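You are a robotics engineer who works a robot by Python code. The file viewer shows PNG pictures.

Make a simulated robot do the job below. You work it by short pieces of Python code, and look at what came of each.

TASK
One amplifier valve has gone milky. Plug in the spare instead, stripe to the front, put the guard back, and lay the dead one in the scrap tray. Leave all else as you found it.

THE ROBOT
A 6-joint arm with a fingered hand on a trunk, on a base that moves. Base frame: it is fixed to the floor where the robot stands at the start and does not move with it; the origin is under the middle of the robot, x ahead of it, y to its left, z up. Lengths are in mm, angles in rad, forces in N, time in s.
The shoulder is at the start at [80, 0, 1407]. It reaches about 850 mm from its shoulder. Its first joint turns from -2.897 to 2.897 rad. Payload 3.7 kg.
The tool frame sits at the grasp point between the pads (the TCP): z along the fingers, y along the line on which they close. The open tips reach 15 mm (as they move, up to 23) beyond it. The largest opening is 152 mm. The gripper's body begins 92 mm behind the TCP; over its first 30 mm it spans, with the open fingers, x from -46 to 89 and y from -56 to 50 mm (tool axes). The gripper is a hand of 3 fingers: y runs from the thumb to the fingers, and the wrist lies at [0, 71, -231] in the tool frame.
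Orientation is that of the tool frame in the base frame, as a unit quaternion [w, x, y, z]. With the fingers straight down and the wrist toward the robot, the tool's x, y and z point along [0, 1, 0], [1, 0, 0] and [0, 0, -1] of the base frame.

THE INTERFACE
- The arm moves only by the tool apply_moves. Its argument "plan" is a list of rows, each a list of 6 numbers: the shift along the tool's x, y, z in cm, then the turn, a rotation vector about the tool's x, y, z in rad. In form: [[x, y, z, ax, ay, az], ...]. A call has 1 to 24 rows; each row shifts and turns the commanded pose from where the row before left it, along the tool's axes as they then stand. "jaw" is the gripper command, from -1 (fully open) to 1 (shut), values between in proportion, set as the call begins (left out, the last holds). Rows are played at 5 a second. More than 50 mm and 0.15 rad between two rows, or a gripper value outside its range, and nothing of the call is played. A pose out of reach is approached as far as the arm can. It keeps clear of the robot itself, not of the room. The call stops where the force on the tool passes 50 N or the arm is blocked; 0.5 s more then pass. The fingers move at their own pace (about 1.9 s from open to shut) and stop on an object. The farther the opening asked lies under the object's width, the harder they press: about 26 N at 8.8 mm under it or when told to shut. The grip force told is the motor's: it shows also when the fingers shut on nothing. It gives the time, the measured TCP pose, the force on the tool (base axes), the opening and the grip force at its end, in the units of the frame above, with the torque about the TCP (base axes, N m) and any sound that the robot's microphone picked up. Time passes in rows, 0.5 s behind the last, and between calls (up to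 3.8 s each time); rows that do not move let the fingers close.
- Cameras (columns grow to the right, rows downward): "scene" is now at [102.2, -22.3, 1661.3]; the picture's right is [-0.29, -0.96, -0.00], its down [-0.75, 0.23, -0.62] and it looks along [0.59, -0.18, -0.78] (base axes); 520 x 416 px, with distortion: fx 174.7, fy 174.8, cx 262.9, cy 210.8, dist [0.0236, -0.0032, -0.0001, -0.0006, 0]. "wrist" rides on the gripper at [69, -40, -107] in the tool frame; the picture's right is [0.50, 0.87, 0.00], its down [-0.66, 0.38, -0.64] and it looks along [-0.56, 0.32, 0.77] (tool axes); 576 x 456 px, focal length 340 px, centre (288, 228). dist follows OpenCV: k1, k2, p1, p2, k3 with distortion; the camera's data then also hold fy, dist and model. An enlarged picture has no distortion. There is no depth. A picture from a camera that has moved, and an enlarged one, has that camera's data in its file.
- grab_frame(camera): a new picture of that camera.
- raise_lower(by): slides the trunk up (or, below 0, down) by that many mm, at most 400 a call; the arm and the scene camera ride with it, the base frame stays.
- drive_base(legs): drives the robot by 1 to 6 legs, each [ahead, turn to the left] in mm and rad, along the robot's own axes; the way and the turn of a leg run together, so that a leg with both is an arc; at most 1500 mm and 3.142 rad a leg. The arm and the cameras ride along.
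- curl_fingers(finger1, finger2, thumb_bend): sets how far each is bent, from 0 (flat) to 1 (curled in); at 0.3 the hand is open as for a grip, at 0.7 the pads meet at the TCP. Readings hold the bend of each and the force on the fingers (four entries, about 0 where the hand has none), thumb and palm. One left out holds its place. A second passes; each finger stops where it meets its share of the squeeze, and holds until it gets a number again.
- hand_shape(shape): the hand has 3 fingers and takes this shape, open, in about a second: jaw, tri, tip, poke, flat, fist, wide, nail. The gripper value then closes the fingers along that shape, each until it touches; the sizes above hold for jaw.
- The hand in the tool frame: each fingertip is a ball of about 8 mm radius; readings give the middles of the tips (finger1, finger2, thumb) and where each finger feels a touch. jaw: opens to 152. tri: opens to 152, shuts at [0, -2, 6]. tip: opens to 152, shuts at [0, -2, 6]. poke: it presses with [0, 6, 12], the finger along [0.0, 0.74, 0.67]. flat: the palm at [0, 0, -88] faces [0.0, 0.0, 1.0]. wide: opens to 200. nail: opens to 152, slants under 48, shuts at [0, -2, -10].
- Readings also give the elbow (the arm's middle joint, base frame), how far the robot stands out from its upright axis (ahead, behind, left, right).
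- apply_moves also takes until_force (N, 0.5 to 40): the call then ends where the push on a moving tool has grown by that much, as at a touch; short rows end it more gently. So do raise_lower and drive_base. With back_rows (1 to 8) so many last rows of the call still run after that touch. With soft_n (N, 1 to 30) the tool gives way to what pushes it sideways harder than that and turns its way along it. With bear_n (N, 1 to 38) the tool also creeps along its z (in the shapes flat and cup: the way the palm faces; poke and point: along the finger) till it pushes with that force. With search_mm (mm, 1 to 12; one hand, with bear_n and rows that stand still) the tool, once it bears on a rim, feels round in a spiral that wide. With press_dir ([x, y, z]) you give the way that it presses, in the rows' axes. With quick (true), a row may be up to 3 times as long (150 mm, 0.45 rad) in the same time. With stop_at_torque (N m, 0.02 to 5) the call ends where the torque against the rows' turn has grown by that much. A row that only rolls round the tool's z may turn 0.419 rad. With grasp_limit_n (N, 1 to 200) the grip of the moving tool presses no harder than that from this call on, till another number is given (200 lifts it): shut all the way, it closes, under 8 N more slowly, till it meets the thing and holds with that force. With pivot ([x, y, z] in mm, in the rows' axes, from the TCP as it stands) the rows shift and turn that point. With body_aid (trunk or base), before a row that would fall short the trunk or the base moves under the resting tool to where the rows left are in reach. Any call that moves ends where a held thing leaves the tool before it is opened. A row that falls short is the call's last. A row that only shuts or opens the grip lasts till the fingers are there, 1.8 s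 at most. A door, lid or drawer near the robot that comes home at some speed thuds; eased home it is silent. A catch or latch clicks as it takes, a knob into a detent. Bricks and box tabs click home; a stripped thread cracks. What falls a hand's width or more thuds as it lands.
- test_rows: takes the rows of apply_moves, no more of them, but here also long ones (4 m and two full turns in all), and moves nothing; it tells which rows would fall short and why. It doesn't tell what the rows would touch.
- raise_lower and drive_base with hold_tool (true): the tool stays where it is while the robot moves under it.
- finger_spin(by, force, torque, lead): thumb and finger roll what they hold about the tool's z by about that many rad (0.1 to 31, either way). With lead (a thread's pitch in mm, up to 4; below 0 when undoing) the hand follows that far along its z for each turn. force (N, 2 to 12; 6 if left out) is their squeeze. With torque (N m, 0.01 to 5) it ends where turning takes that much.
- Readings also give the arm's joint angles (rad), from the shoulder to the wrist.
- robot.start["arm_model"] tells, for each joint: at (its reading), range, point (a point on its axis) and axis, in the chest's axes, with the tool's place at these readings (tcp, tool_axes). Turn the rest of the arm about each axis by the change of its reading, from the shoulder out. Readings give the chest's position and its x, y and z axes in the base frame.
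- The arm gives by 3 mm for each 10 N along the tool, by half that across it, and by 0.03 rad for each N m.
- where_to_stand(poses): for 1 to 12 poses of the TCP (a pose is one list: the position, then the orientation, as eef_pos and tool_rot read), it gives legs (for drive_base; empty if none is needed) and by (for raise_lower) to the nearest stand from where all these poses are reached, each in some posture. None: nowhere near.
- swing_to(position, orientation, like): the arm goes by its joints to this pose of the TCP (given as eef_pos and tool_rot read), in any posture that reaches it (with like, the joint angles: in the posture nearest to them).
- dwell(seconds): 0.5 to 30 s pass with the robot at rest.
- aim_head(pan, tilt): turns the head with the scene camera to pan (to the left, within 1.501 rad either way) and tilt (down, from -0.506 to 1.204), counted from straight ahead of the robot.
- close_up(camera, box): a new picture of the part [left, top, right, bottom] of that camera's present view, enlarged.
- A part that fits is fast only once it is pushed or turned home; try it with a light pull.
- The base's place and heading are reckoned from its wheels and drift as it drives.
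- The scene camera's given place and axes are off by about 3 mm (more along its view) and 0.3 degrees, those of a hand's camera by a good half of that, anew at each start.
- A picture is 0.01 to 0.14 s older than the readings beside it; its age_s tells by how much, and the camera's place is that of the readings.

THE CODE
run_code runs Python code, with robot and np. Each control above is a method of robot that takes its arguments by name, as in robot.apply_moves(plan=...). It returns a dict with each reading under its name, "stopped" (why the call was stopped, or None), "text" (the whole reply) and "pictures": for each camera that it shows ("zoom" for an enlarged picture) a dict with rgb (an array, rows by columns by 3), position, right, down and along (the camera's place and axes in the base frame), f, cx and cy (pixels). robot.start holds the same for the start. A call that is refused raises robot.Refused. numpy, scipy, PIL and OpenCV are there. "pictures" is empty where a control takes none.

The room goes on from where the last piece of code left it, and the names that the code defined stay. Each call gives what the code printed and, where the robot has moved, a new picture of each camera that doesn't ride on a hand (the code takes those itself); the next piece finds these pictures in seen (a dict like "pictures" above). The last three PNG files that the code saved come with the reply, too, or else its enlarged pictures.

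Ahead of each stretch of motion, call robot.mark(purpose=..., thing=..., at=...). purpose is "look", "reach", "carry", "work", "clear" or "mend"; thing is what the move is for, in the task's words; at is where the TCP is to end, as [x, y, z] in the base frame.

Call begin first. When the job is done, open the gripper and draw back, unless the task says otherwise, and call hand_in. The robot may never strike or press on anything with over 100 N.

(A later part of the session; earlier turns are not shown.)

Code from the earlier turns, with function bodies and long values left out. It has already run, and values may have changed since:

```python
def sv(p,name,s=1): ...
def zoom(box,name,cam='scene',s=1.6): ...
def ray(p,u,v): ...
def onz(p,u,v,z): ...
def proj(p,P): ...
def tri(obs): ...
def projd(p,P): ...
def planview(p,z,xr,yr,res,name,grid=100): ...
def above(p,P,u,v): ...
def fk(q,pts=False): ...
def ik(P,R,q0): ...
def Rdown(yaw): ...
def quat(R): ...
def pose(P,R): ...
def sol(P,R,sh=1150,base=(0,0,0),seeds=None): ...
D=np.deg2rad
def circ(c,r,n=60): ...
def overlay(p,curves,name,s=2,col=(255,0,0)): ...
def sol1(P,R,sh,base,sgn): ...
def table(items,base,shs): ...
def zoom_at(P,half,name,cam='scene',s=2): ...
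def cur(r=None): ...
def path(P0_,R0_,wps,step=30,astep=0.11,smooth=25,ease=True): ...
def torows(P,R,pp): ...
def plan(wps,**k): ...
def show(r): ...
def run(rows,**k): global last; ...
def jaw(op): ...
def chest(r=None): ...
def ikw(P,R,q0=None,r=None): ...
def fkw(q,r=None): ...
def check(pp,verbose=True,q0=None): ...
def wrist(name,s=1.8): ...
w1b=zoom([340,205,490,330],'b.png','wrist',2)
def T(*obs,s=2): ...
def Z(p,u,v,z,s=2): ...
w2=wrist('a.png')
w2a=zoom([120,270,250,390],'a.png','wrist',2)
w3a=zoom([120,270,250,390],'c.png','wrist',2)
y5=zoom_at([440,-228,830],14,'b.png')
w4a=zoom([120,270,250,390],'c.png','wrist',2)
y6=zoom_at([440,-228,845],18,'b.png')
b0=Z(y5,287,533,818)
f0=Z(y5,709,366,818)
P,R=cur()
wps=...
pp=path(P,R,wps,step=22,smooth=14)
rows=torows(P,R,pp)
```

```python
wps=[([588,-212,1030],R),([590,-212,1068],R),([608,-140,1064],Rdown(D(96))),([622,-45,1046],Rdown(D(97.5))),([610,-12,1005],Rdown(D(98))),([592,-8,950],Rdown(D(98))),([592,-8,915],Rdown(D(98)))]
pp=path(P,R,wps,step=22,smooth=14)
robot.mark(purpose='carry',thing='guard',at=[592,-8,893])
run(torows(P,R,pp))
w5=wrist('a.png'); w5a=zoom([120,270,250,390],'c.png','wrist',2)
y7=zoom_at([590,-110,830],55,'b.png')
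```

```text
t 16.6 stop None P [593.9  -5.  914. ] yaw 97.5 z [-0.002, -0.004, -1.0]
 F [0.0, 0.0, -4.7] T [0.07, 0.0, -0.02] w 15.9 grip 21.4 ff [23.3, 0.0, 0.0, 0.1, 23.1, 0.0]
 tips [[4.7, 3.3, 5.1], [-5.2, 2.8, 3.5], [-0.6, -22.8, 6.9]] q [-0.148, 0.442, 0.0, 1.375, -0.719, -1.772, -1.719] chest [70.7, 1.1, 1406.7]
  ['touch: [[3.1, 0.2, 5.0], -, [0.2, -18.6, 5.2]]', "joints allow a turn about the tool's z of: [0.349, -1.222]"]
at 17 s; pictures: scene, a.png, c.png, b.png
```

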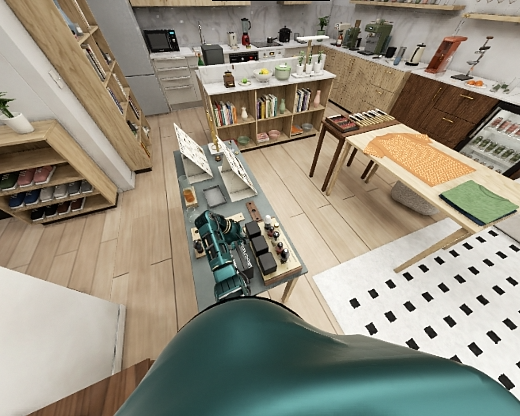

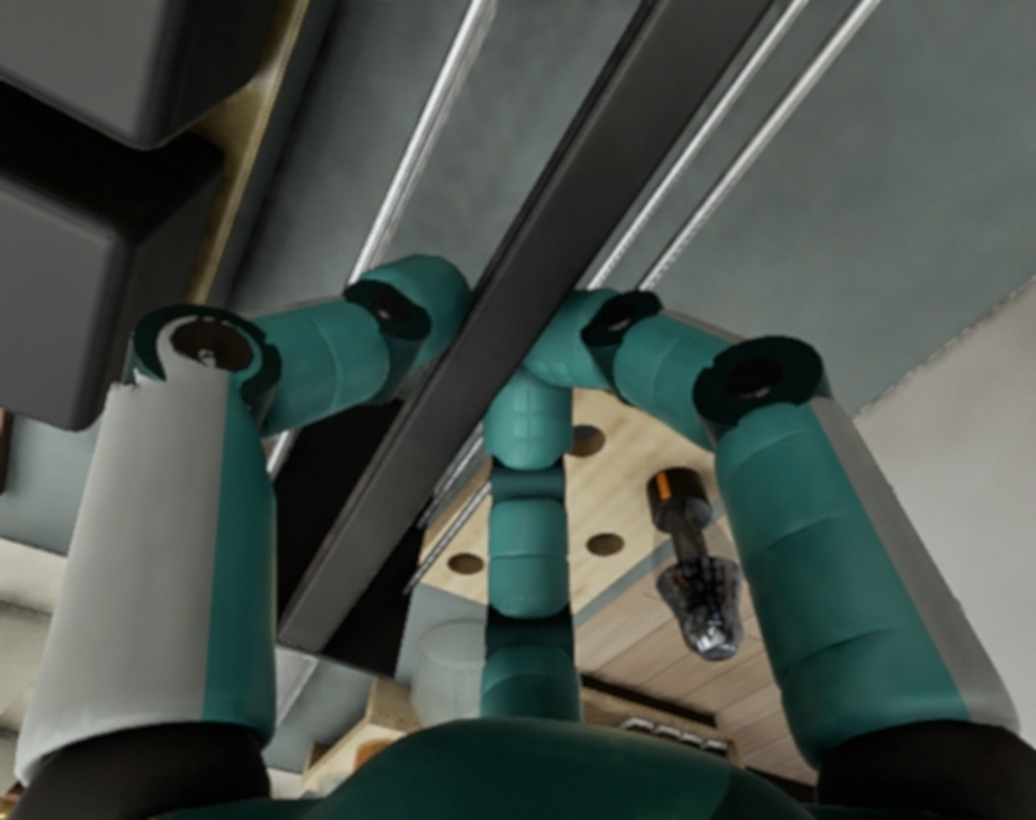

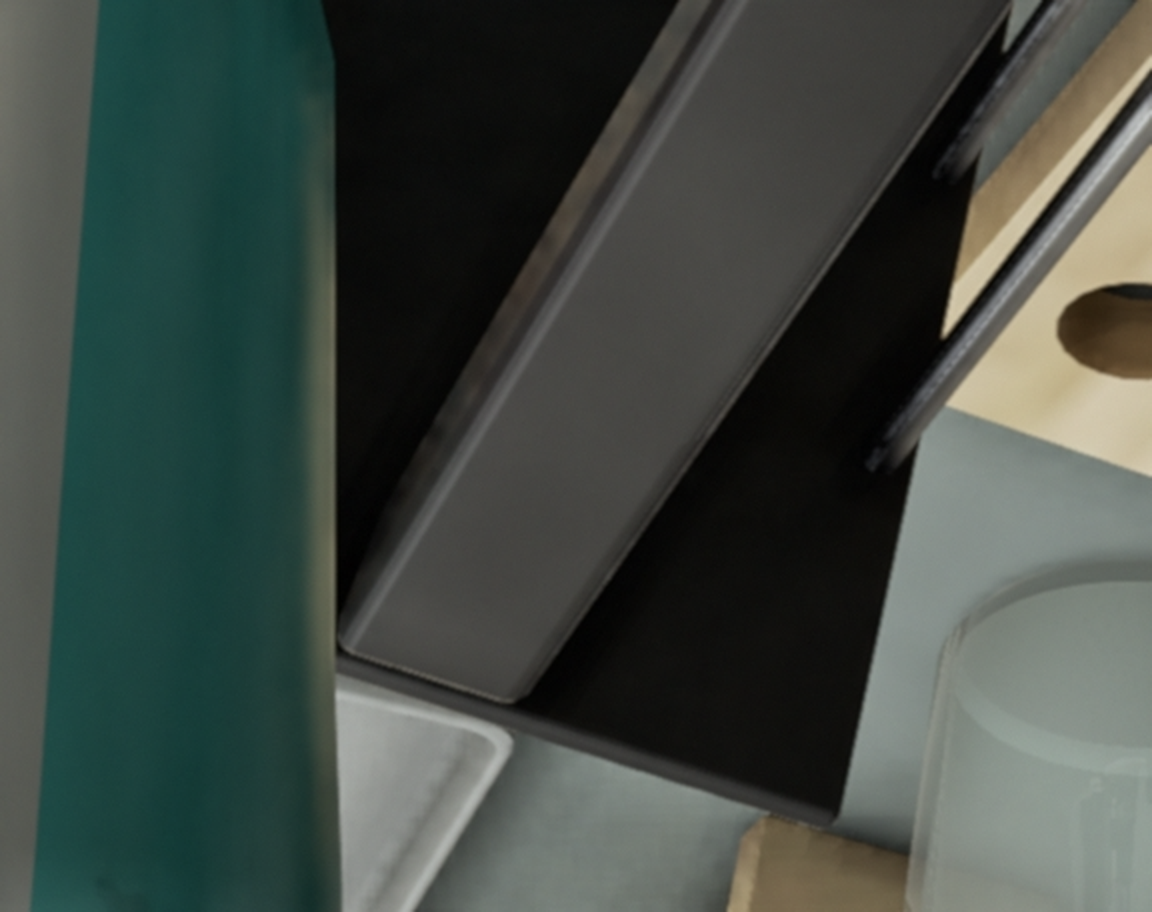

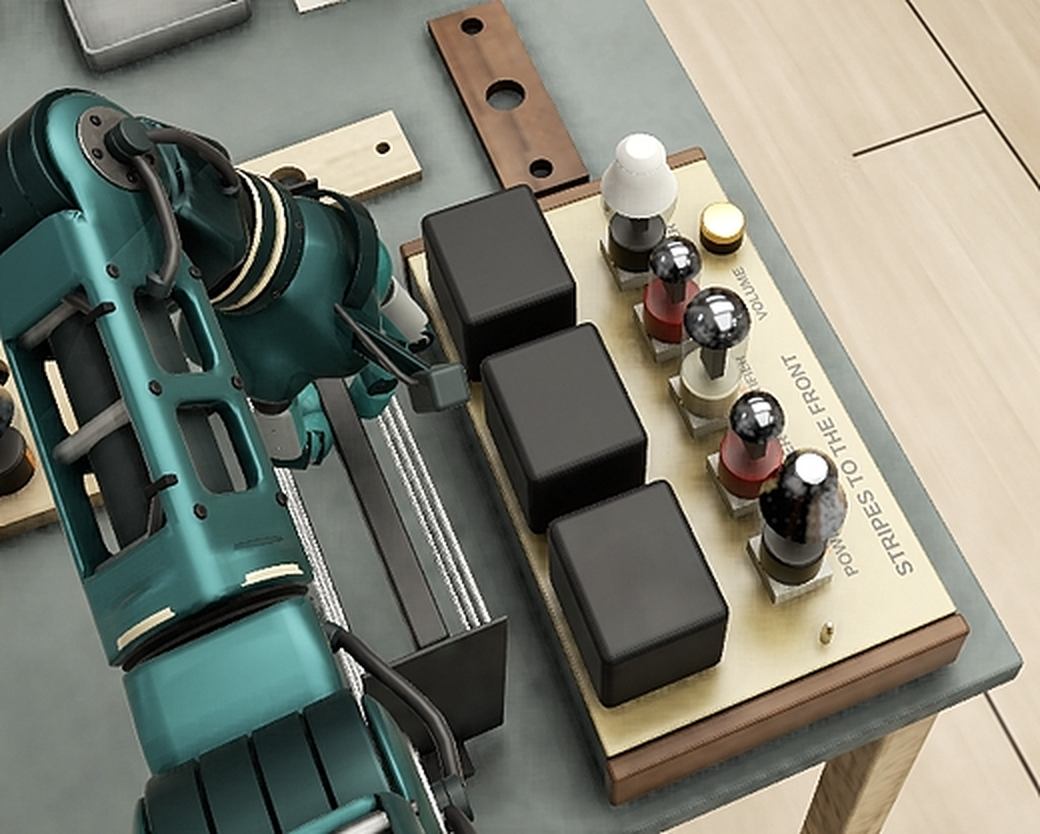

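```python
w5s=zoom([325,240,455,380],'a.png','wrist',2)
y8=zoom_at([692,-206,875],13,'b.png')
y8p=zoom_at([440,-228,830],14,'d.png')
P,R=cur()
pp=[(P+[0,0,-z],R) for z in (5,10,14,17,19,21,23,25,27,29)]
run(torows(P,R,pp),until_force=4)
y9=zoom_at([520,-20,820],35,'c.png')
```

```text
t 17.9 stop stopped in row 4: the force on the tool changed by as much as was asked; the commanded pose now lies on the row's line, as far along as the tool got P [593.4  -6.7 901.1] yaw 97.5 z [-0.002, -0.006, -1.0]
 F [0.5, 0.3, -3.2] T [-0.02, 0.02, -0.01] w 16.0 grip 22.4 ff [24.4, 0.0, 0.1, 0.0, 23.3, 0.0]
 tips [[4.7, 3.3, 5.1], [-5.2, 2.8, 3.5], [-0.6, -22.8, 6.9]] q [-0.147, 0.436, 0.0, 1.344, -0.716, -1.742, -1.695] chest [70.7, 1.1, 1406.7]
  ['touch: [[3.5, -0.1, 4.4], -, [0.1, -17.9, 6.0]]', "joints allow a turn about the tool's z of: [0.524, -1.222]", "stopped in row 4: the force on the tool changed by as much as was asked; the commanded pose now lies on the row's line, as far along as the tool got"]
at 18 s; pictures: scene, b.png, d.png, c.png
```

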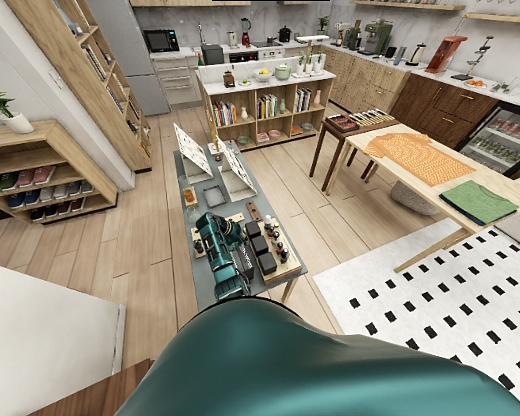

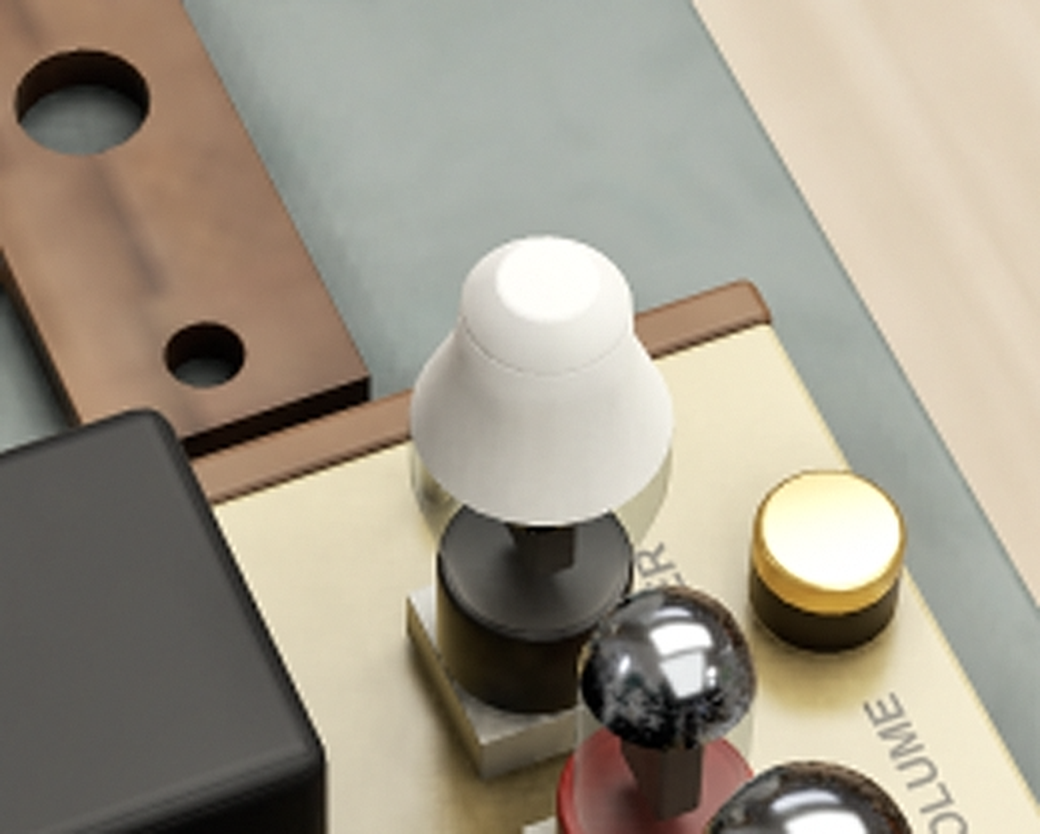

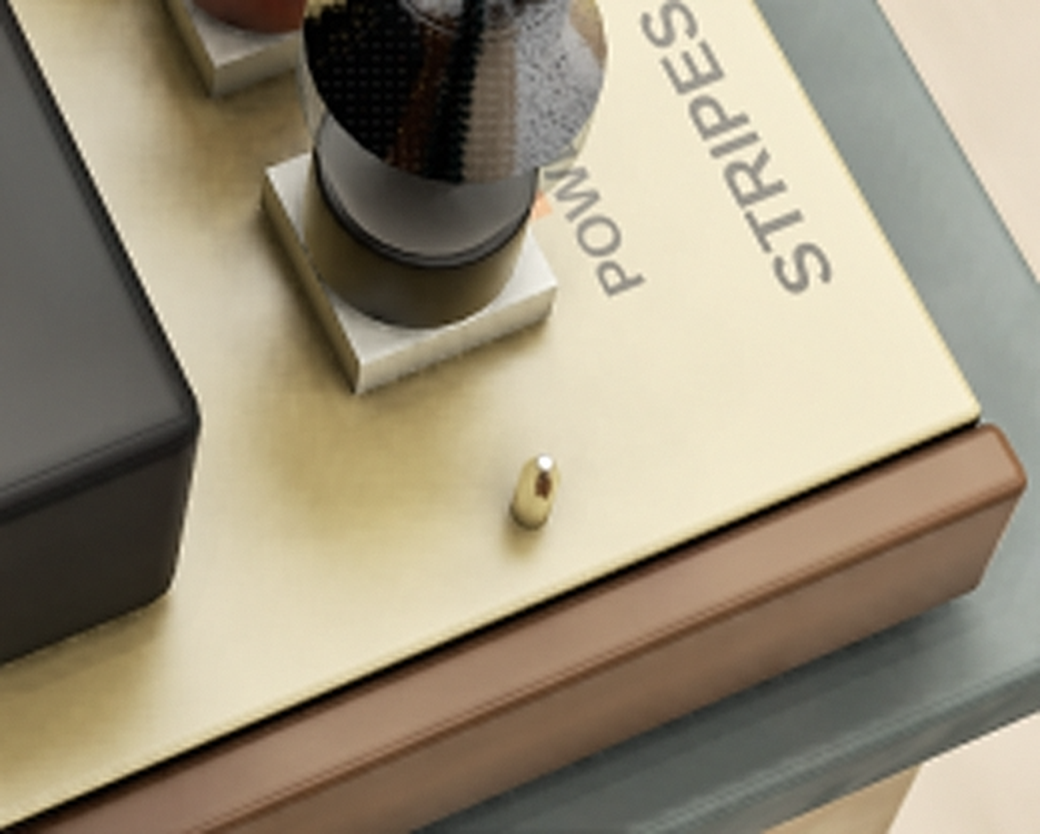

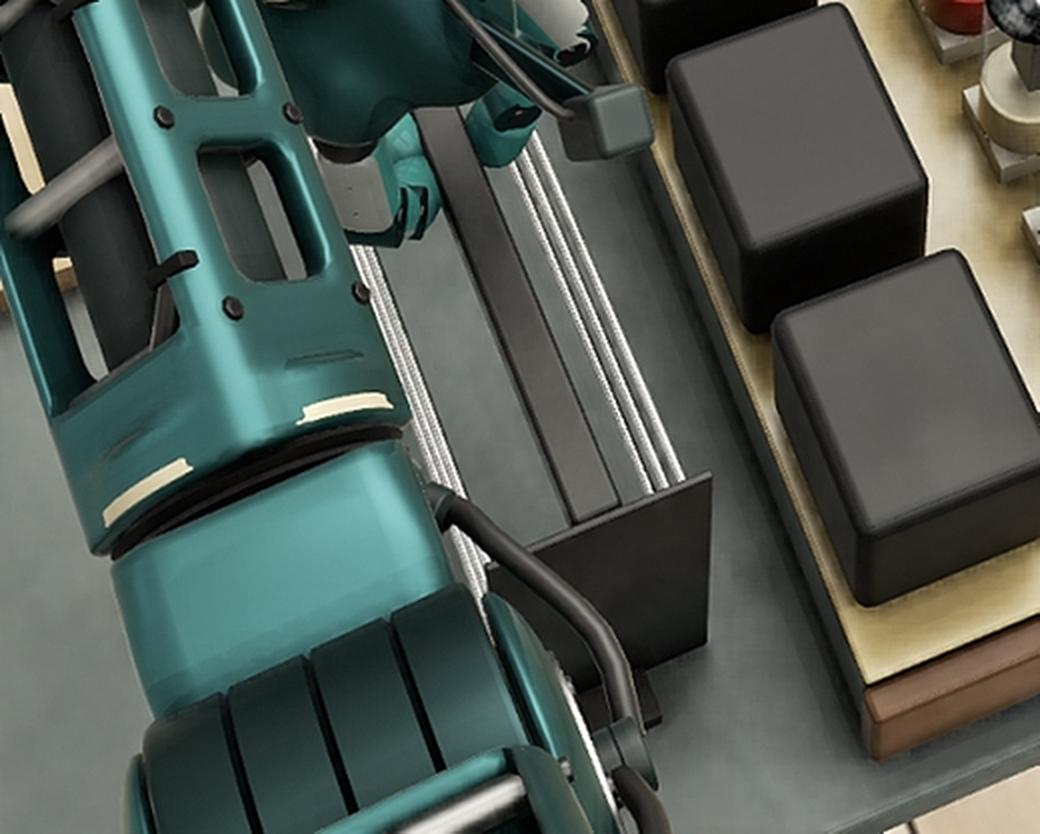

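```python
P,R=cur()
pp=[(P+[0,y,-z],R) for y,z in ((0.7,1),(1.4,2),(2,3),(2.5,4),(3,5),(3,6),(3,7),(3,8))]
run(torows(P,R,pp),until_force=4.5)
w6a=zoom([120,270,250,390],'c.png','wrist',2)
from IPython.display import display if False else None
```

```text
Traceback (most recent call last):
  File "code32", line 5
    from IPython.display import display if False else None
                                        ^^
SyntaxError: invalid syntax
at 18 s; pictures: none, as the robot has not moved
```

```python
P,R=cur()
pp=[(P+[0,y,-z],R) for y,z in ((0.7,1),(1.4,2),(2,3),(2.5,4),(3,5),(3,6),(3,7),(3,8))]
run(torows(P,R,pp),until_force=4.5)
w6a=zoom([120,270,250,390],'c.png','wrist',2)
sv(w5s,'a.png',2)
```

```text
t 19.4 stop stopped in row 5: the force on the tool changed by as much as was asked; the commanded pose now lies on the row's line, as far along as the tool got P [592.3  -5.1 901.4] yaw 97.3 z [0.002, -0.006, -1.0]
 F [0.4, 0.3, -1.6] T [-0.03, -0.03, 0.0] w 16.0 grip 22.2 ff [24.6, 0.1, 0.0, 0.0, 23.6, 0.0]
 tips [[4.7, 3.3, 5.1], [-5.7, 3.6, 2.8], [-0.6, -22.8, 6.9]] q [-0.152, 0.436, 0.0, 1.342, -0.717, -1.744, -1.689] chest [70.3, 1.2, 1406.7]
  ['touch: [[2.3, -0.4, 5.4], -, [-0.3, -17.9, 5.5]]', "joints allow a turn about the tool's z of: [0.524, -1.222]", "stopped in row 5: the force on the tool changed by as much as was asked; the commanded pose now lies on the row's line, as far along as the tool got"]
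at 19 s; pictures: scene, c.png, a.png
```

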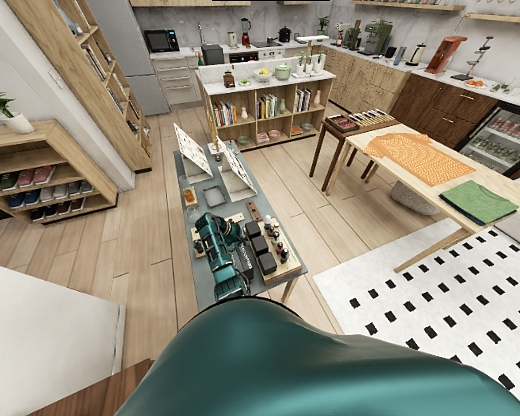

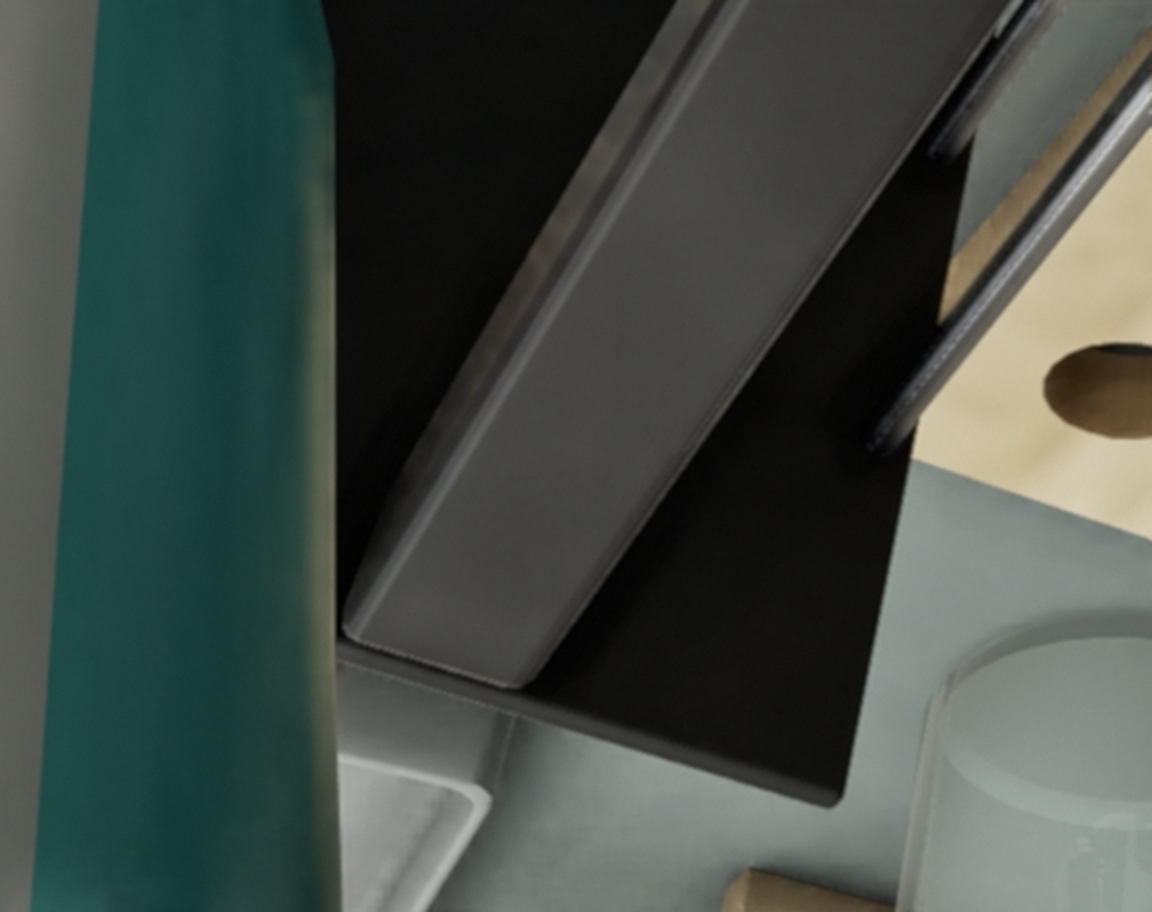

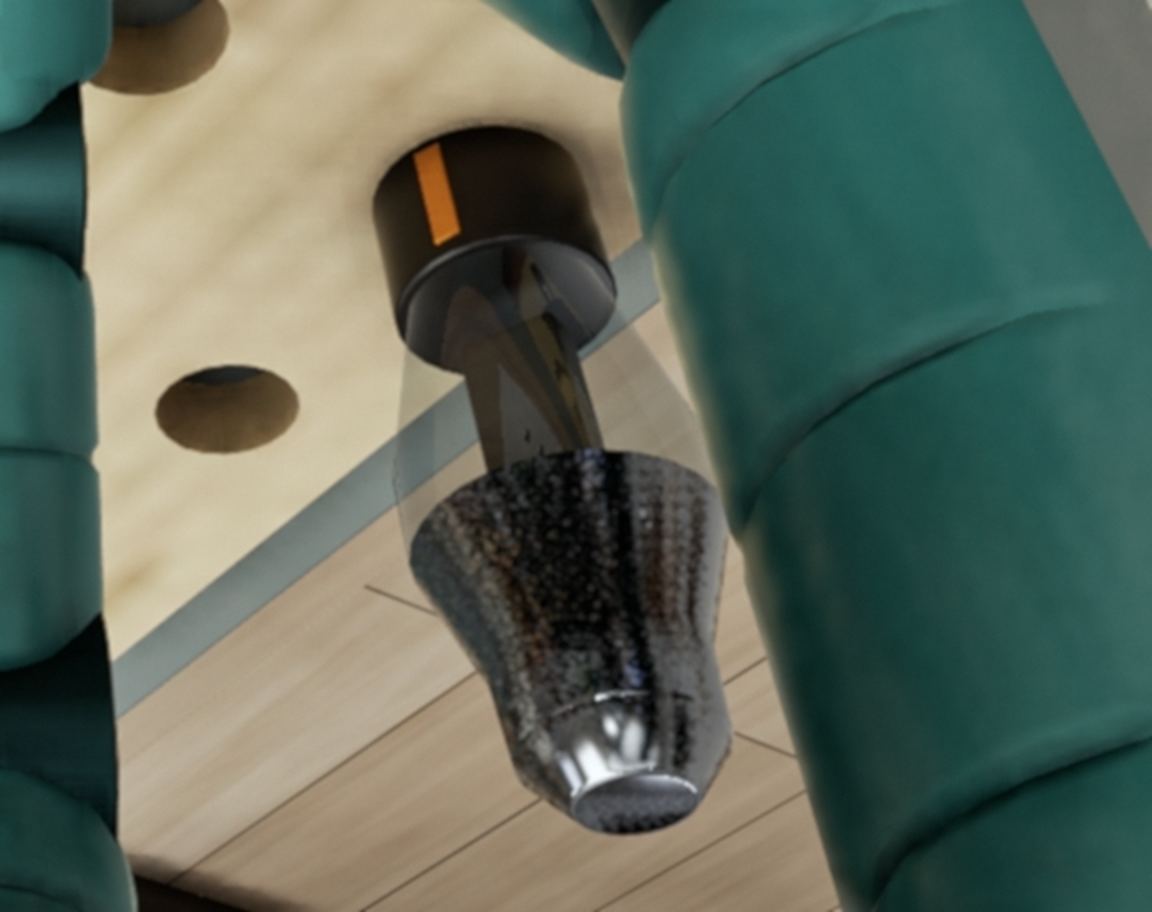

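```python
hE=T((w1b,674,594),(w5s,227,409))
st1=T((w1b,905,456),(w5s,446,241)); st0=T((w1b,873,390),(w5s,426,147))
bt=T((w1b,945,507),(w5s,507,305))
for z in (769,772): print(z,[Z(w1b,u,v,z) for u,v in [(674,309),(455,497),(263,661),(674,594),(476,745)]],Z(w5s,227,409,z))
def ab(p,P,u,v,s=2): return above(p,P,(u+0.5)/s-0.5,(v+0.5)/s-0.5)
print(ab(w5s,bt,635,804))
for s_ in (st0,st1): print(np.degrees(np.arctan2(*(s_-bt)[1::-1]))%360,np.hypot(*(s_-bt)[:2]))
```

```text
[751.89 184.42 772.93] [[0.0, -0.0], [-0.0, 0.1]]
[682.63 162.53 794.33] [[0.1, 0.0], [0.0, -0.1]]
[681.85 161.97 775.98] [[0.0, -0.7], [-0.0, 1.0]]
[686.2  179.15 796.42] [[-0.1, -1.1], [0.2, 1.4]]
769 [array([693.83, 116.54, 769.  ]), array([760.43, 122.78, 769.  ]), array([827.13, 128.82, 769.  ]), array([754.3 , 189.18, 769.  ]), array([820.55, 194.98, 769.  ])] [755.39 188.2  769.  ]
772 [array([692.47, 113.49, 772.  ]), array([758.53, 119.68, 772.  ]), array([824.7 , 125.67, 772.  ]), array([752.46, 185.55, 772.  ]), array([818.17, 191.3 , 772.  ])] [752.72 185.32 772.  ]
[686.4  179.02 877.17]
255.7887591287993 17.726760180008327
257.8786808357762 17.00591663223386
at 19 s; pictures: none, as the robot has not moved
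```

```python
prof=[(0,16.3),(24.5,16.3),(52,22.5),(63,21.5),(86,14.5),(97,13.8),(105,8)]
def valve_curves(c,prof=prof,stripe=None):
    cs=[circ(np.array(c)+[0,0,h],r_) for h,r_ in prof]
    if stripe is not None:
        d=np.array([np.cos(D(stripe)),np.sin(D(stripe)),0])*16.6
        cs.append(np.array([np.array(c)+d+[0,0,2],np.array(c)+d+[0,0,23]]))
    return cs
SP=np.array([686.3,179.2,772.0])
overlay(w5s,valve_curves(SP,stripe=257),'a.png')
# socket corners seen by the head camera
for z in (824,828):
    print(z,[Z(y8,u,v,z) for u,v in [(409,596),(481,741)]],[Z(y8p,u,v,z) for u,v in [(266,168),(358,360),(558,285)]])
c=Z(y8,536,565,850); print(c,ab(y8,c,547,282))
c=Z(y8,536,565,854); print(c,ab(y8,c,547,282))
T((y8,547,282),(w2a,640,250))
overlay(y8,valve_curves([686,-204.5,826]),'b.png')
overlay(w2,valve_curves([691,-206,826]),'c.png',s=1.8)
```

```text
824 [array([ 698.35, -186.98,  824.  ]), array([ 666.28, -190.05,  824.  ])] [array([ 493.3 , -205.87,  824.  ]), array([ 460.53, -208.55,  824.  ]), array([ 462.63, -241.94,  824.  ])]
828 [array([ 695.84, -186.19,  828.  ]), array([ 663.92, -189.25,  828.  ])] [array([ 491.76, -204.99,  828.  ]), array([ 459.15, -207.66,  828.  ]), array([ 461.24, -240.89,  828.  ])]
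[ 681.71 -204.43  850.  ] [ 681.68 -204.5   931.13]
[ 679.2  -203.53  854.  ] [ 679.17 -203.6   934.73]
[ 685.75 -207.56  931.64] [[5.2, -13.1], [25.3, -15.7]]
at 19 s; pictures: a.png, b.png, c.png
```

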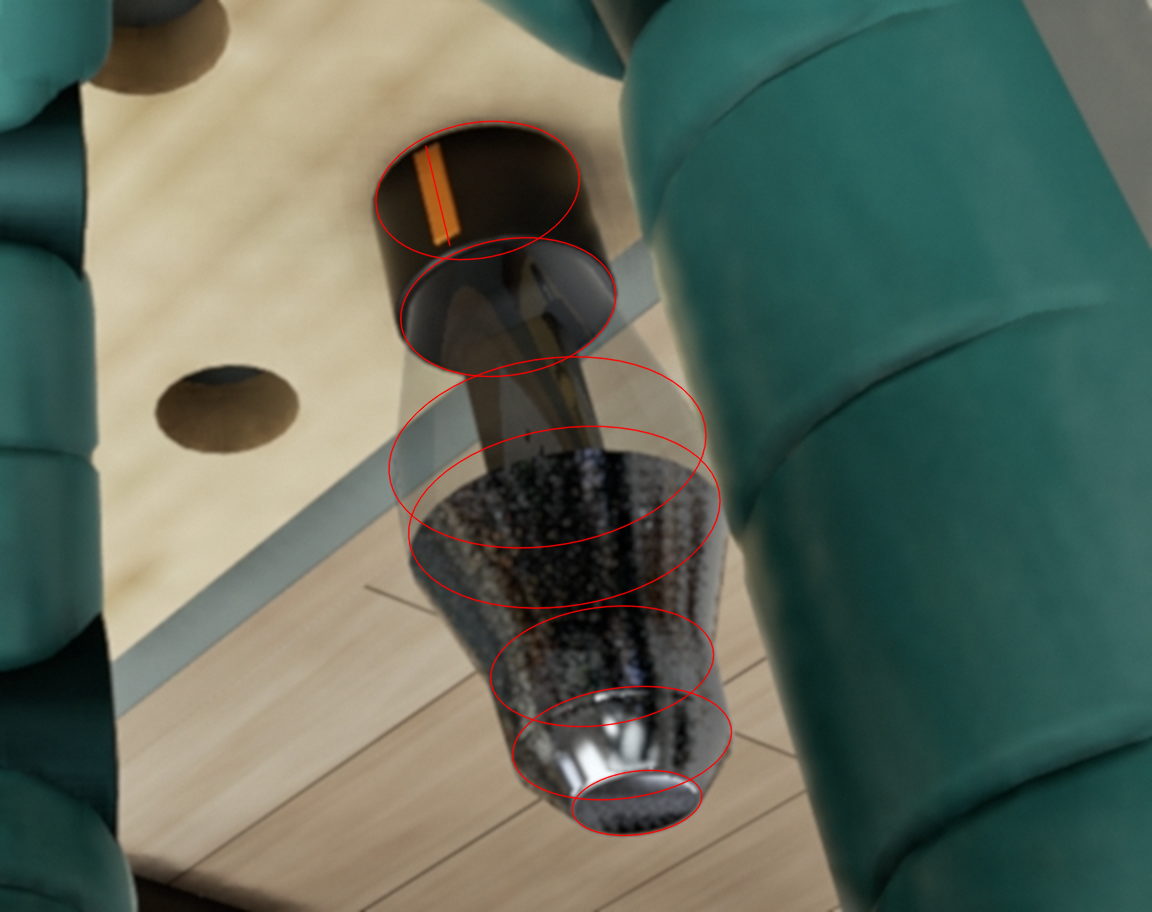

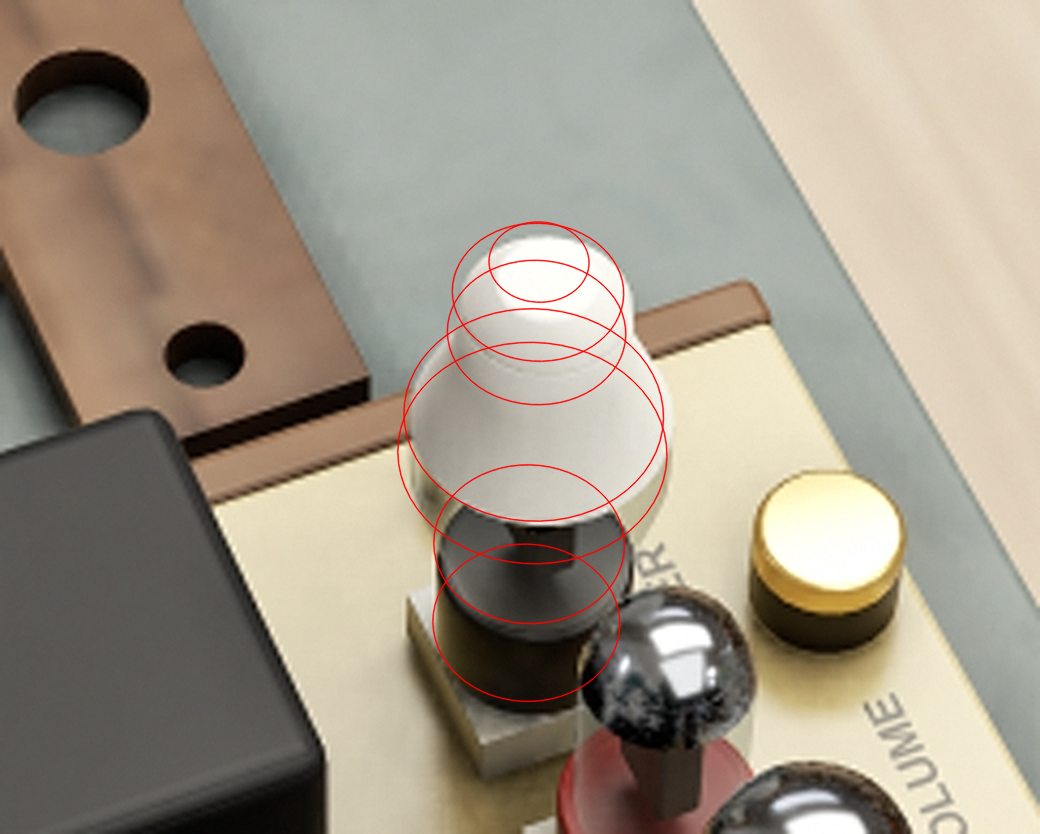

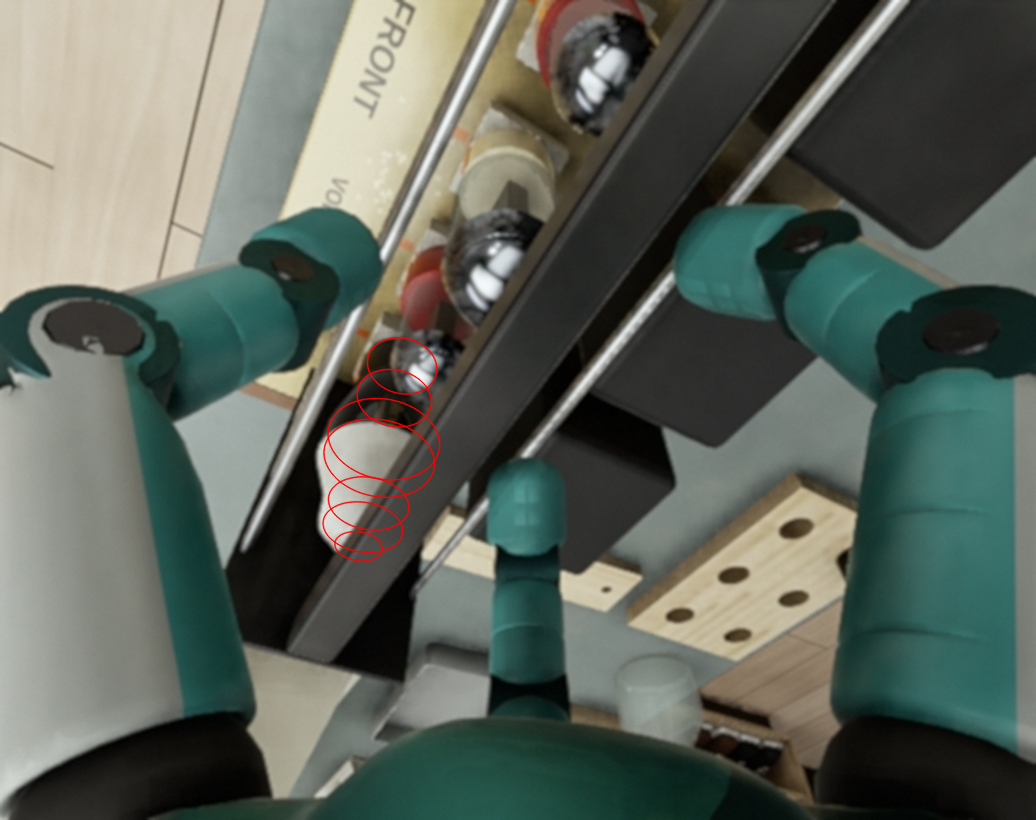

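```python
G1=cur()
robot.mark(purpose='clear',thing='guard',at=[594,-5,940])
run([[0]*6],jaw=jaw(48))
w6=wrist('d.png'); w6a=zoom([120,270,250,390],'c.png','wrist',2); w6c=zoom([190,0,470,230],'e.png','wrist',2); G1o=cur()
P,R=cur()
DV=np.array([690.5,-208.5,827.0]); VR=Rdown(D(138))
wps=[([593,-5,945],R),([640,-100,990],Rdown(D(116))),([DV[0],DV[1],985],VR),([DV[0],DV[1],968],VR)]
pp=path(P,R,wps,step=30,smooth=22); check(pp); rows=torows(P,R,pp); print(robot.test_rows(plan=rows)['text'])
```

```text
t 21.1 stop None P [592.1  -5.5 900.9] yaw 97.5 z [-0.002, -0.006, -1.0]
 F [-0.3, 0.6, -0.1] T [0.0, 0.02, 0.02] w 47.6 grip 0.1 ff [0.0, 0.0, 0.1, 0.0, 0.0, 0.0]
 tips [[29.1, 16.9, 6.7], [-28.4, 15.9, 5.4], [0.5, -32.4, 6.3]] q [-0.15, 0.436, 0.0, 1.339, -0.716, -1.74, -1.689] chest [69.2, 0.4, 1408.0]
  ['mean force: [0.16, 0.71, -0.09]', "joints allow a turn about the tool's z of: [0.524, -1.222]"]
[592.  -5. 914.] [-0.15  0.44  0.    1.38 -0.72 -1.77 -1.72] 0.0 [ 324.   27. 1114.]
[594.  -8. 936.] [-0.14  0.45  0.    1.44 -0.73 -1.83 -1.78] 0.0 [ 329.   27. 1117.]
[602. -23. 954.] [-0.1   0.47  0.    1.48 -0.72 -1.8  -1.89] 0.0 [ 334.   20. 1120.]
[614. -47. 965.] [-0.05  0.49  0.    1.49 -0.69 -1.74 -2.  ] 0.0 [ 341.   10. 1124.]
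[626. -71. 976.] [ 0.01  0.52  0.    1.48 -0.65 -1.68 -2.12] 0.0 [ 349.   -2. 1129.]
[638. -95. 986.] [ 0.07  0.55  0.    1.47 -0.6  -1.62 -2.23] 0.0 [ 357.  -14. 1135.]
[ 650. -121.  989.] [ 0.13  0.58  0.    1.42 -0.54 -1.54 -2.34] 0.0 [ 364.  -27. 1142.]
[ 662. -147.  988.] [ 0.19  0.61  0.    1.36 -0.46 -1.44 -2.44] 0.0 [ 370.  -42. 1149.]
[ 674. -173.  987.] [ 0.25  0.66  0.    1.27 -0.39 -1.34 -2.55] 0.0 [ 378.  -57. 1159.]
[ 685. -197.  983.] [ 0.3   0.7   0.    1.17 -0.31 -1.24 -2.67] 0.0 [ 385.  -72. 1170.]
[ 690. -208.  977.] [ 0.32  0.73  0.    1.1  -0.28 -1.18 -2.71] 0.0 [ 389.  -79. 1176.]
[ 690. -208.  968.] [ 0.32  0.72  0.    1.07 -0.29 -1.15 -2.7 ] 0.0 [ 388.  -79. 1175.]
every row is in reach
fingertips at the last pose, as now bent (base frame): [[660.0, -218.0, 961.0], [699.0, -176.0, 962.0], [716.0, -229.0, 962.0]]
at 21 s; pictures: scene, d.png, c.png, e.png
```

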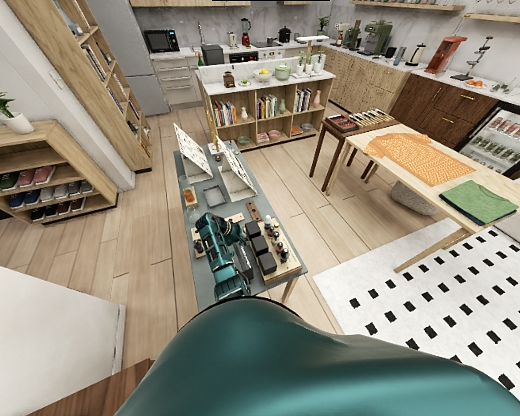

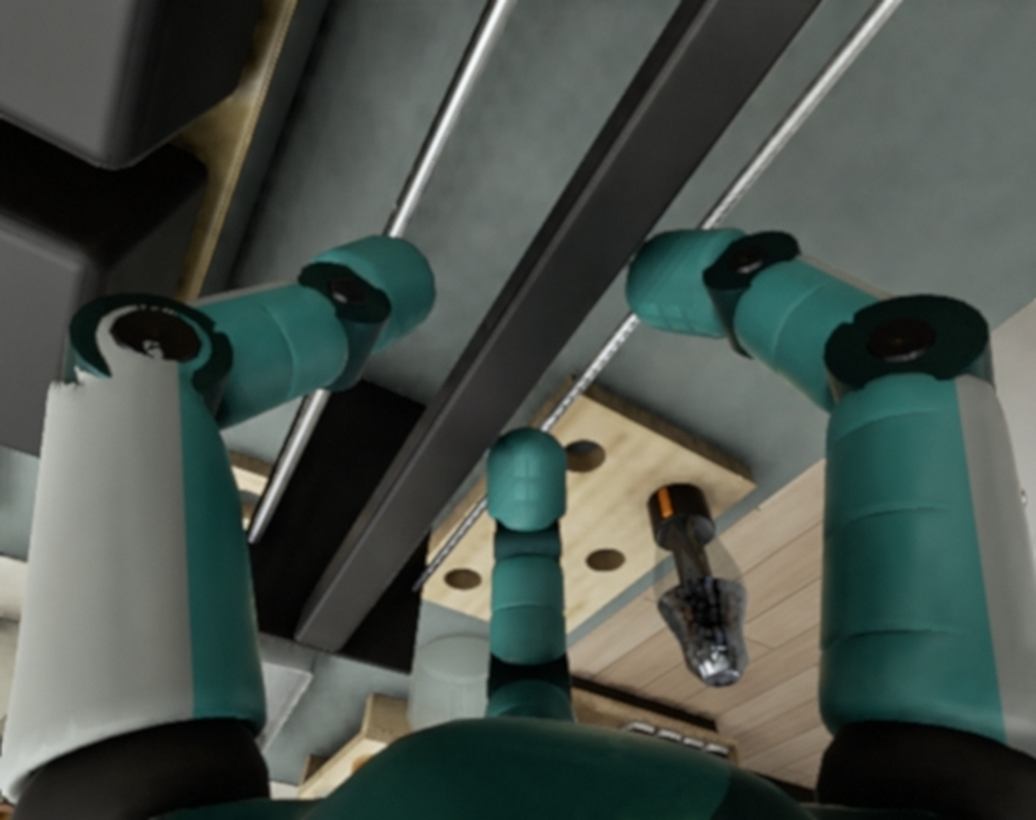

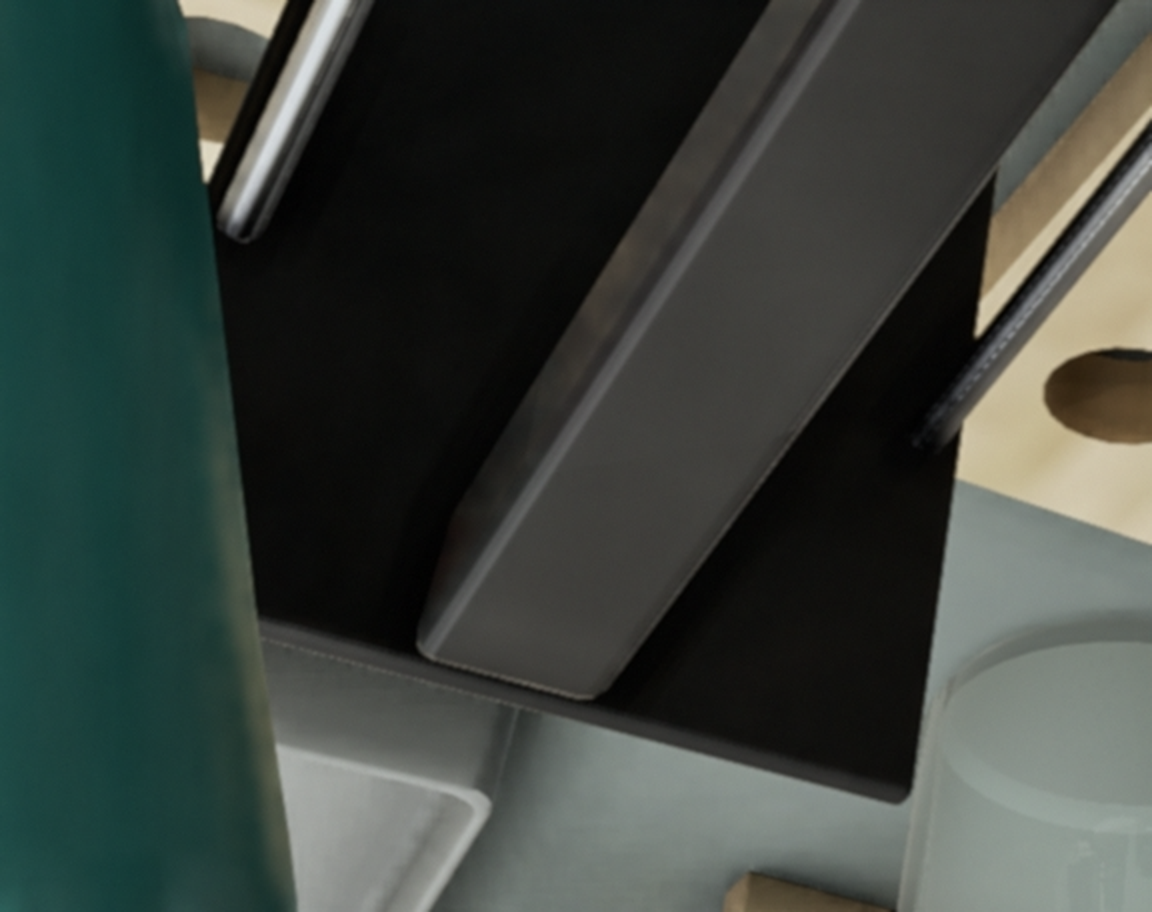

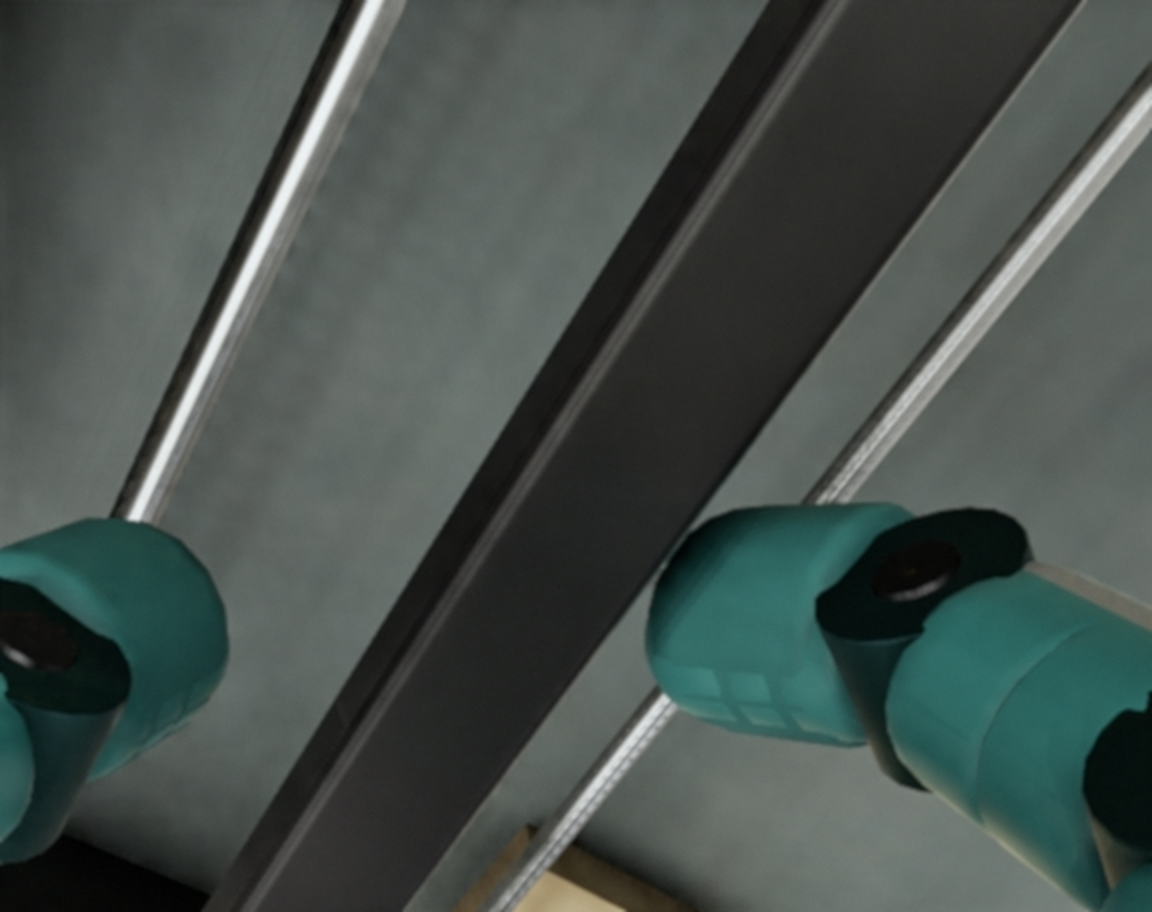

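```python
robot.mark(purpose='reach',thing='milky valve',at=[690.5,-208.5,924])
run(rows)
w7=wrist('a.png'); w7a=zoom([200,60,380,260],'b.png','wrist',2)
overlay(w7a,valve_curves(DV,stripe=275.3),'c.png')
```

```text
t 23.9 stop None P [ 693.4 -209.5  968.1] yaw 138.3 z [0.001, 0.007, -1.0]
 F [-0.2, -0.4, 0.7] T [0.0, -0.01, 0.0] w 47.7 grip 0.0 ff [0.0, 0.0, 0.1, 0.0, 0.0, 0.1]
 tips [[28.5, 16.2, 7.2], [-28.4, 15.9, 5.4], [0.5, -32.4, 6.3]] q [0.323, 0.73, 0.0, 1.059, -0.278, -1.148, -2.702] chest [69.2, 0.5, 1408.0]
  ["joints allow a turn about the tool's z of: [0.873, -0.175]"]
at 24 s; pictures: scene, a.png, b.png, c.png
```

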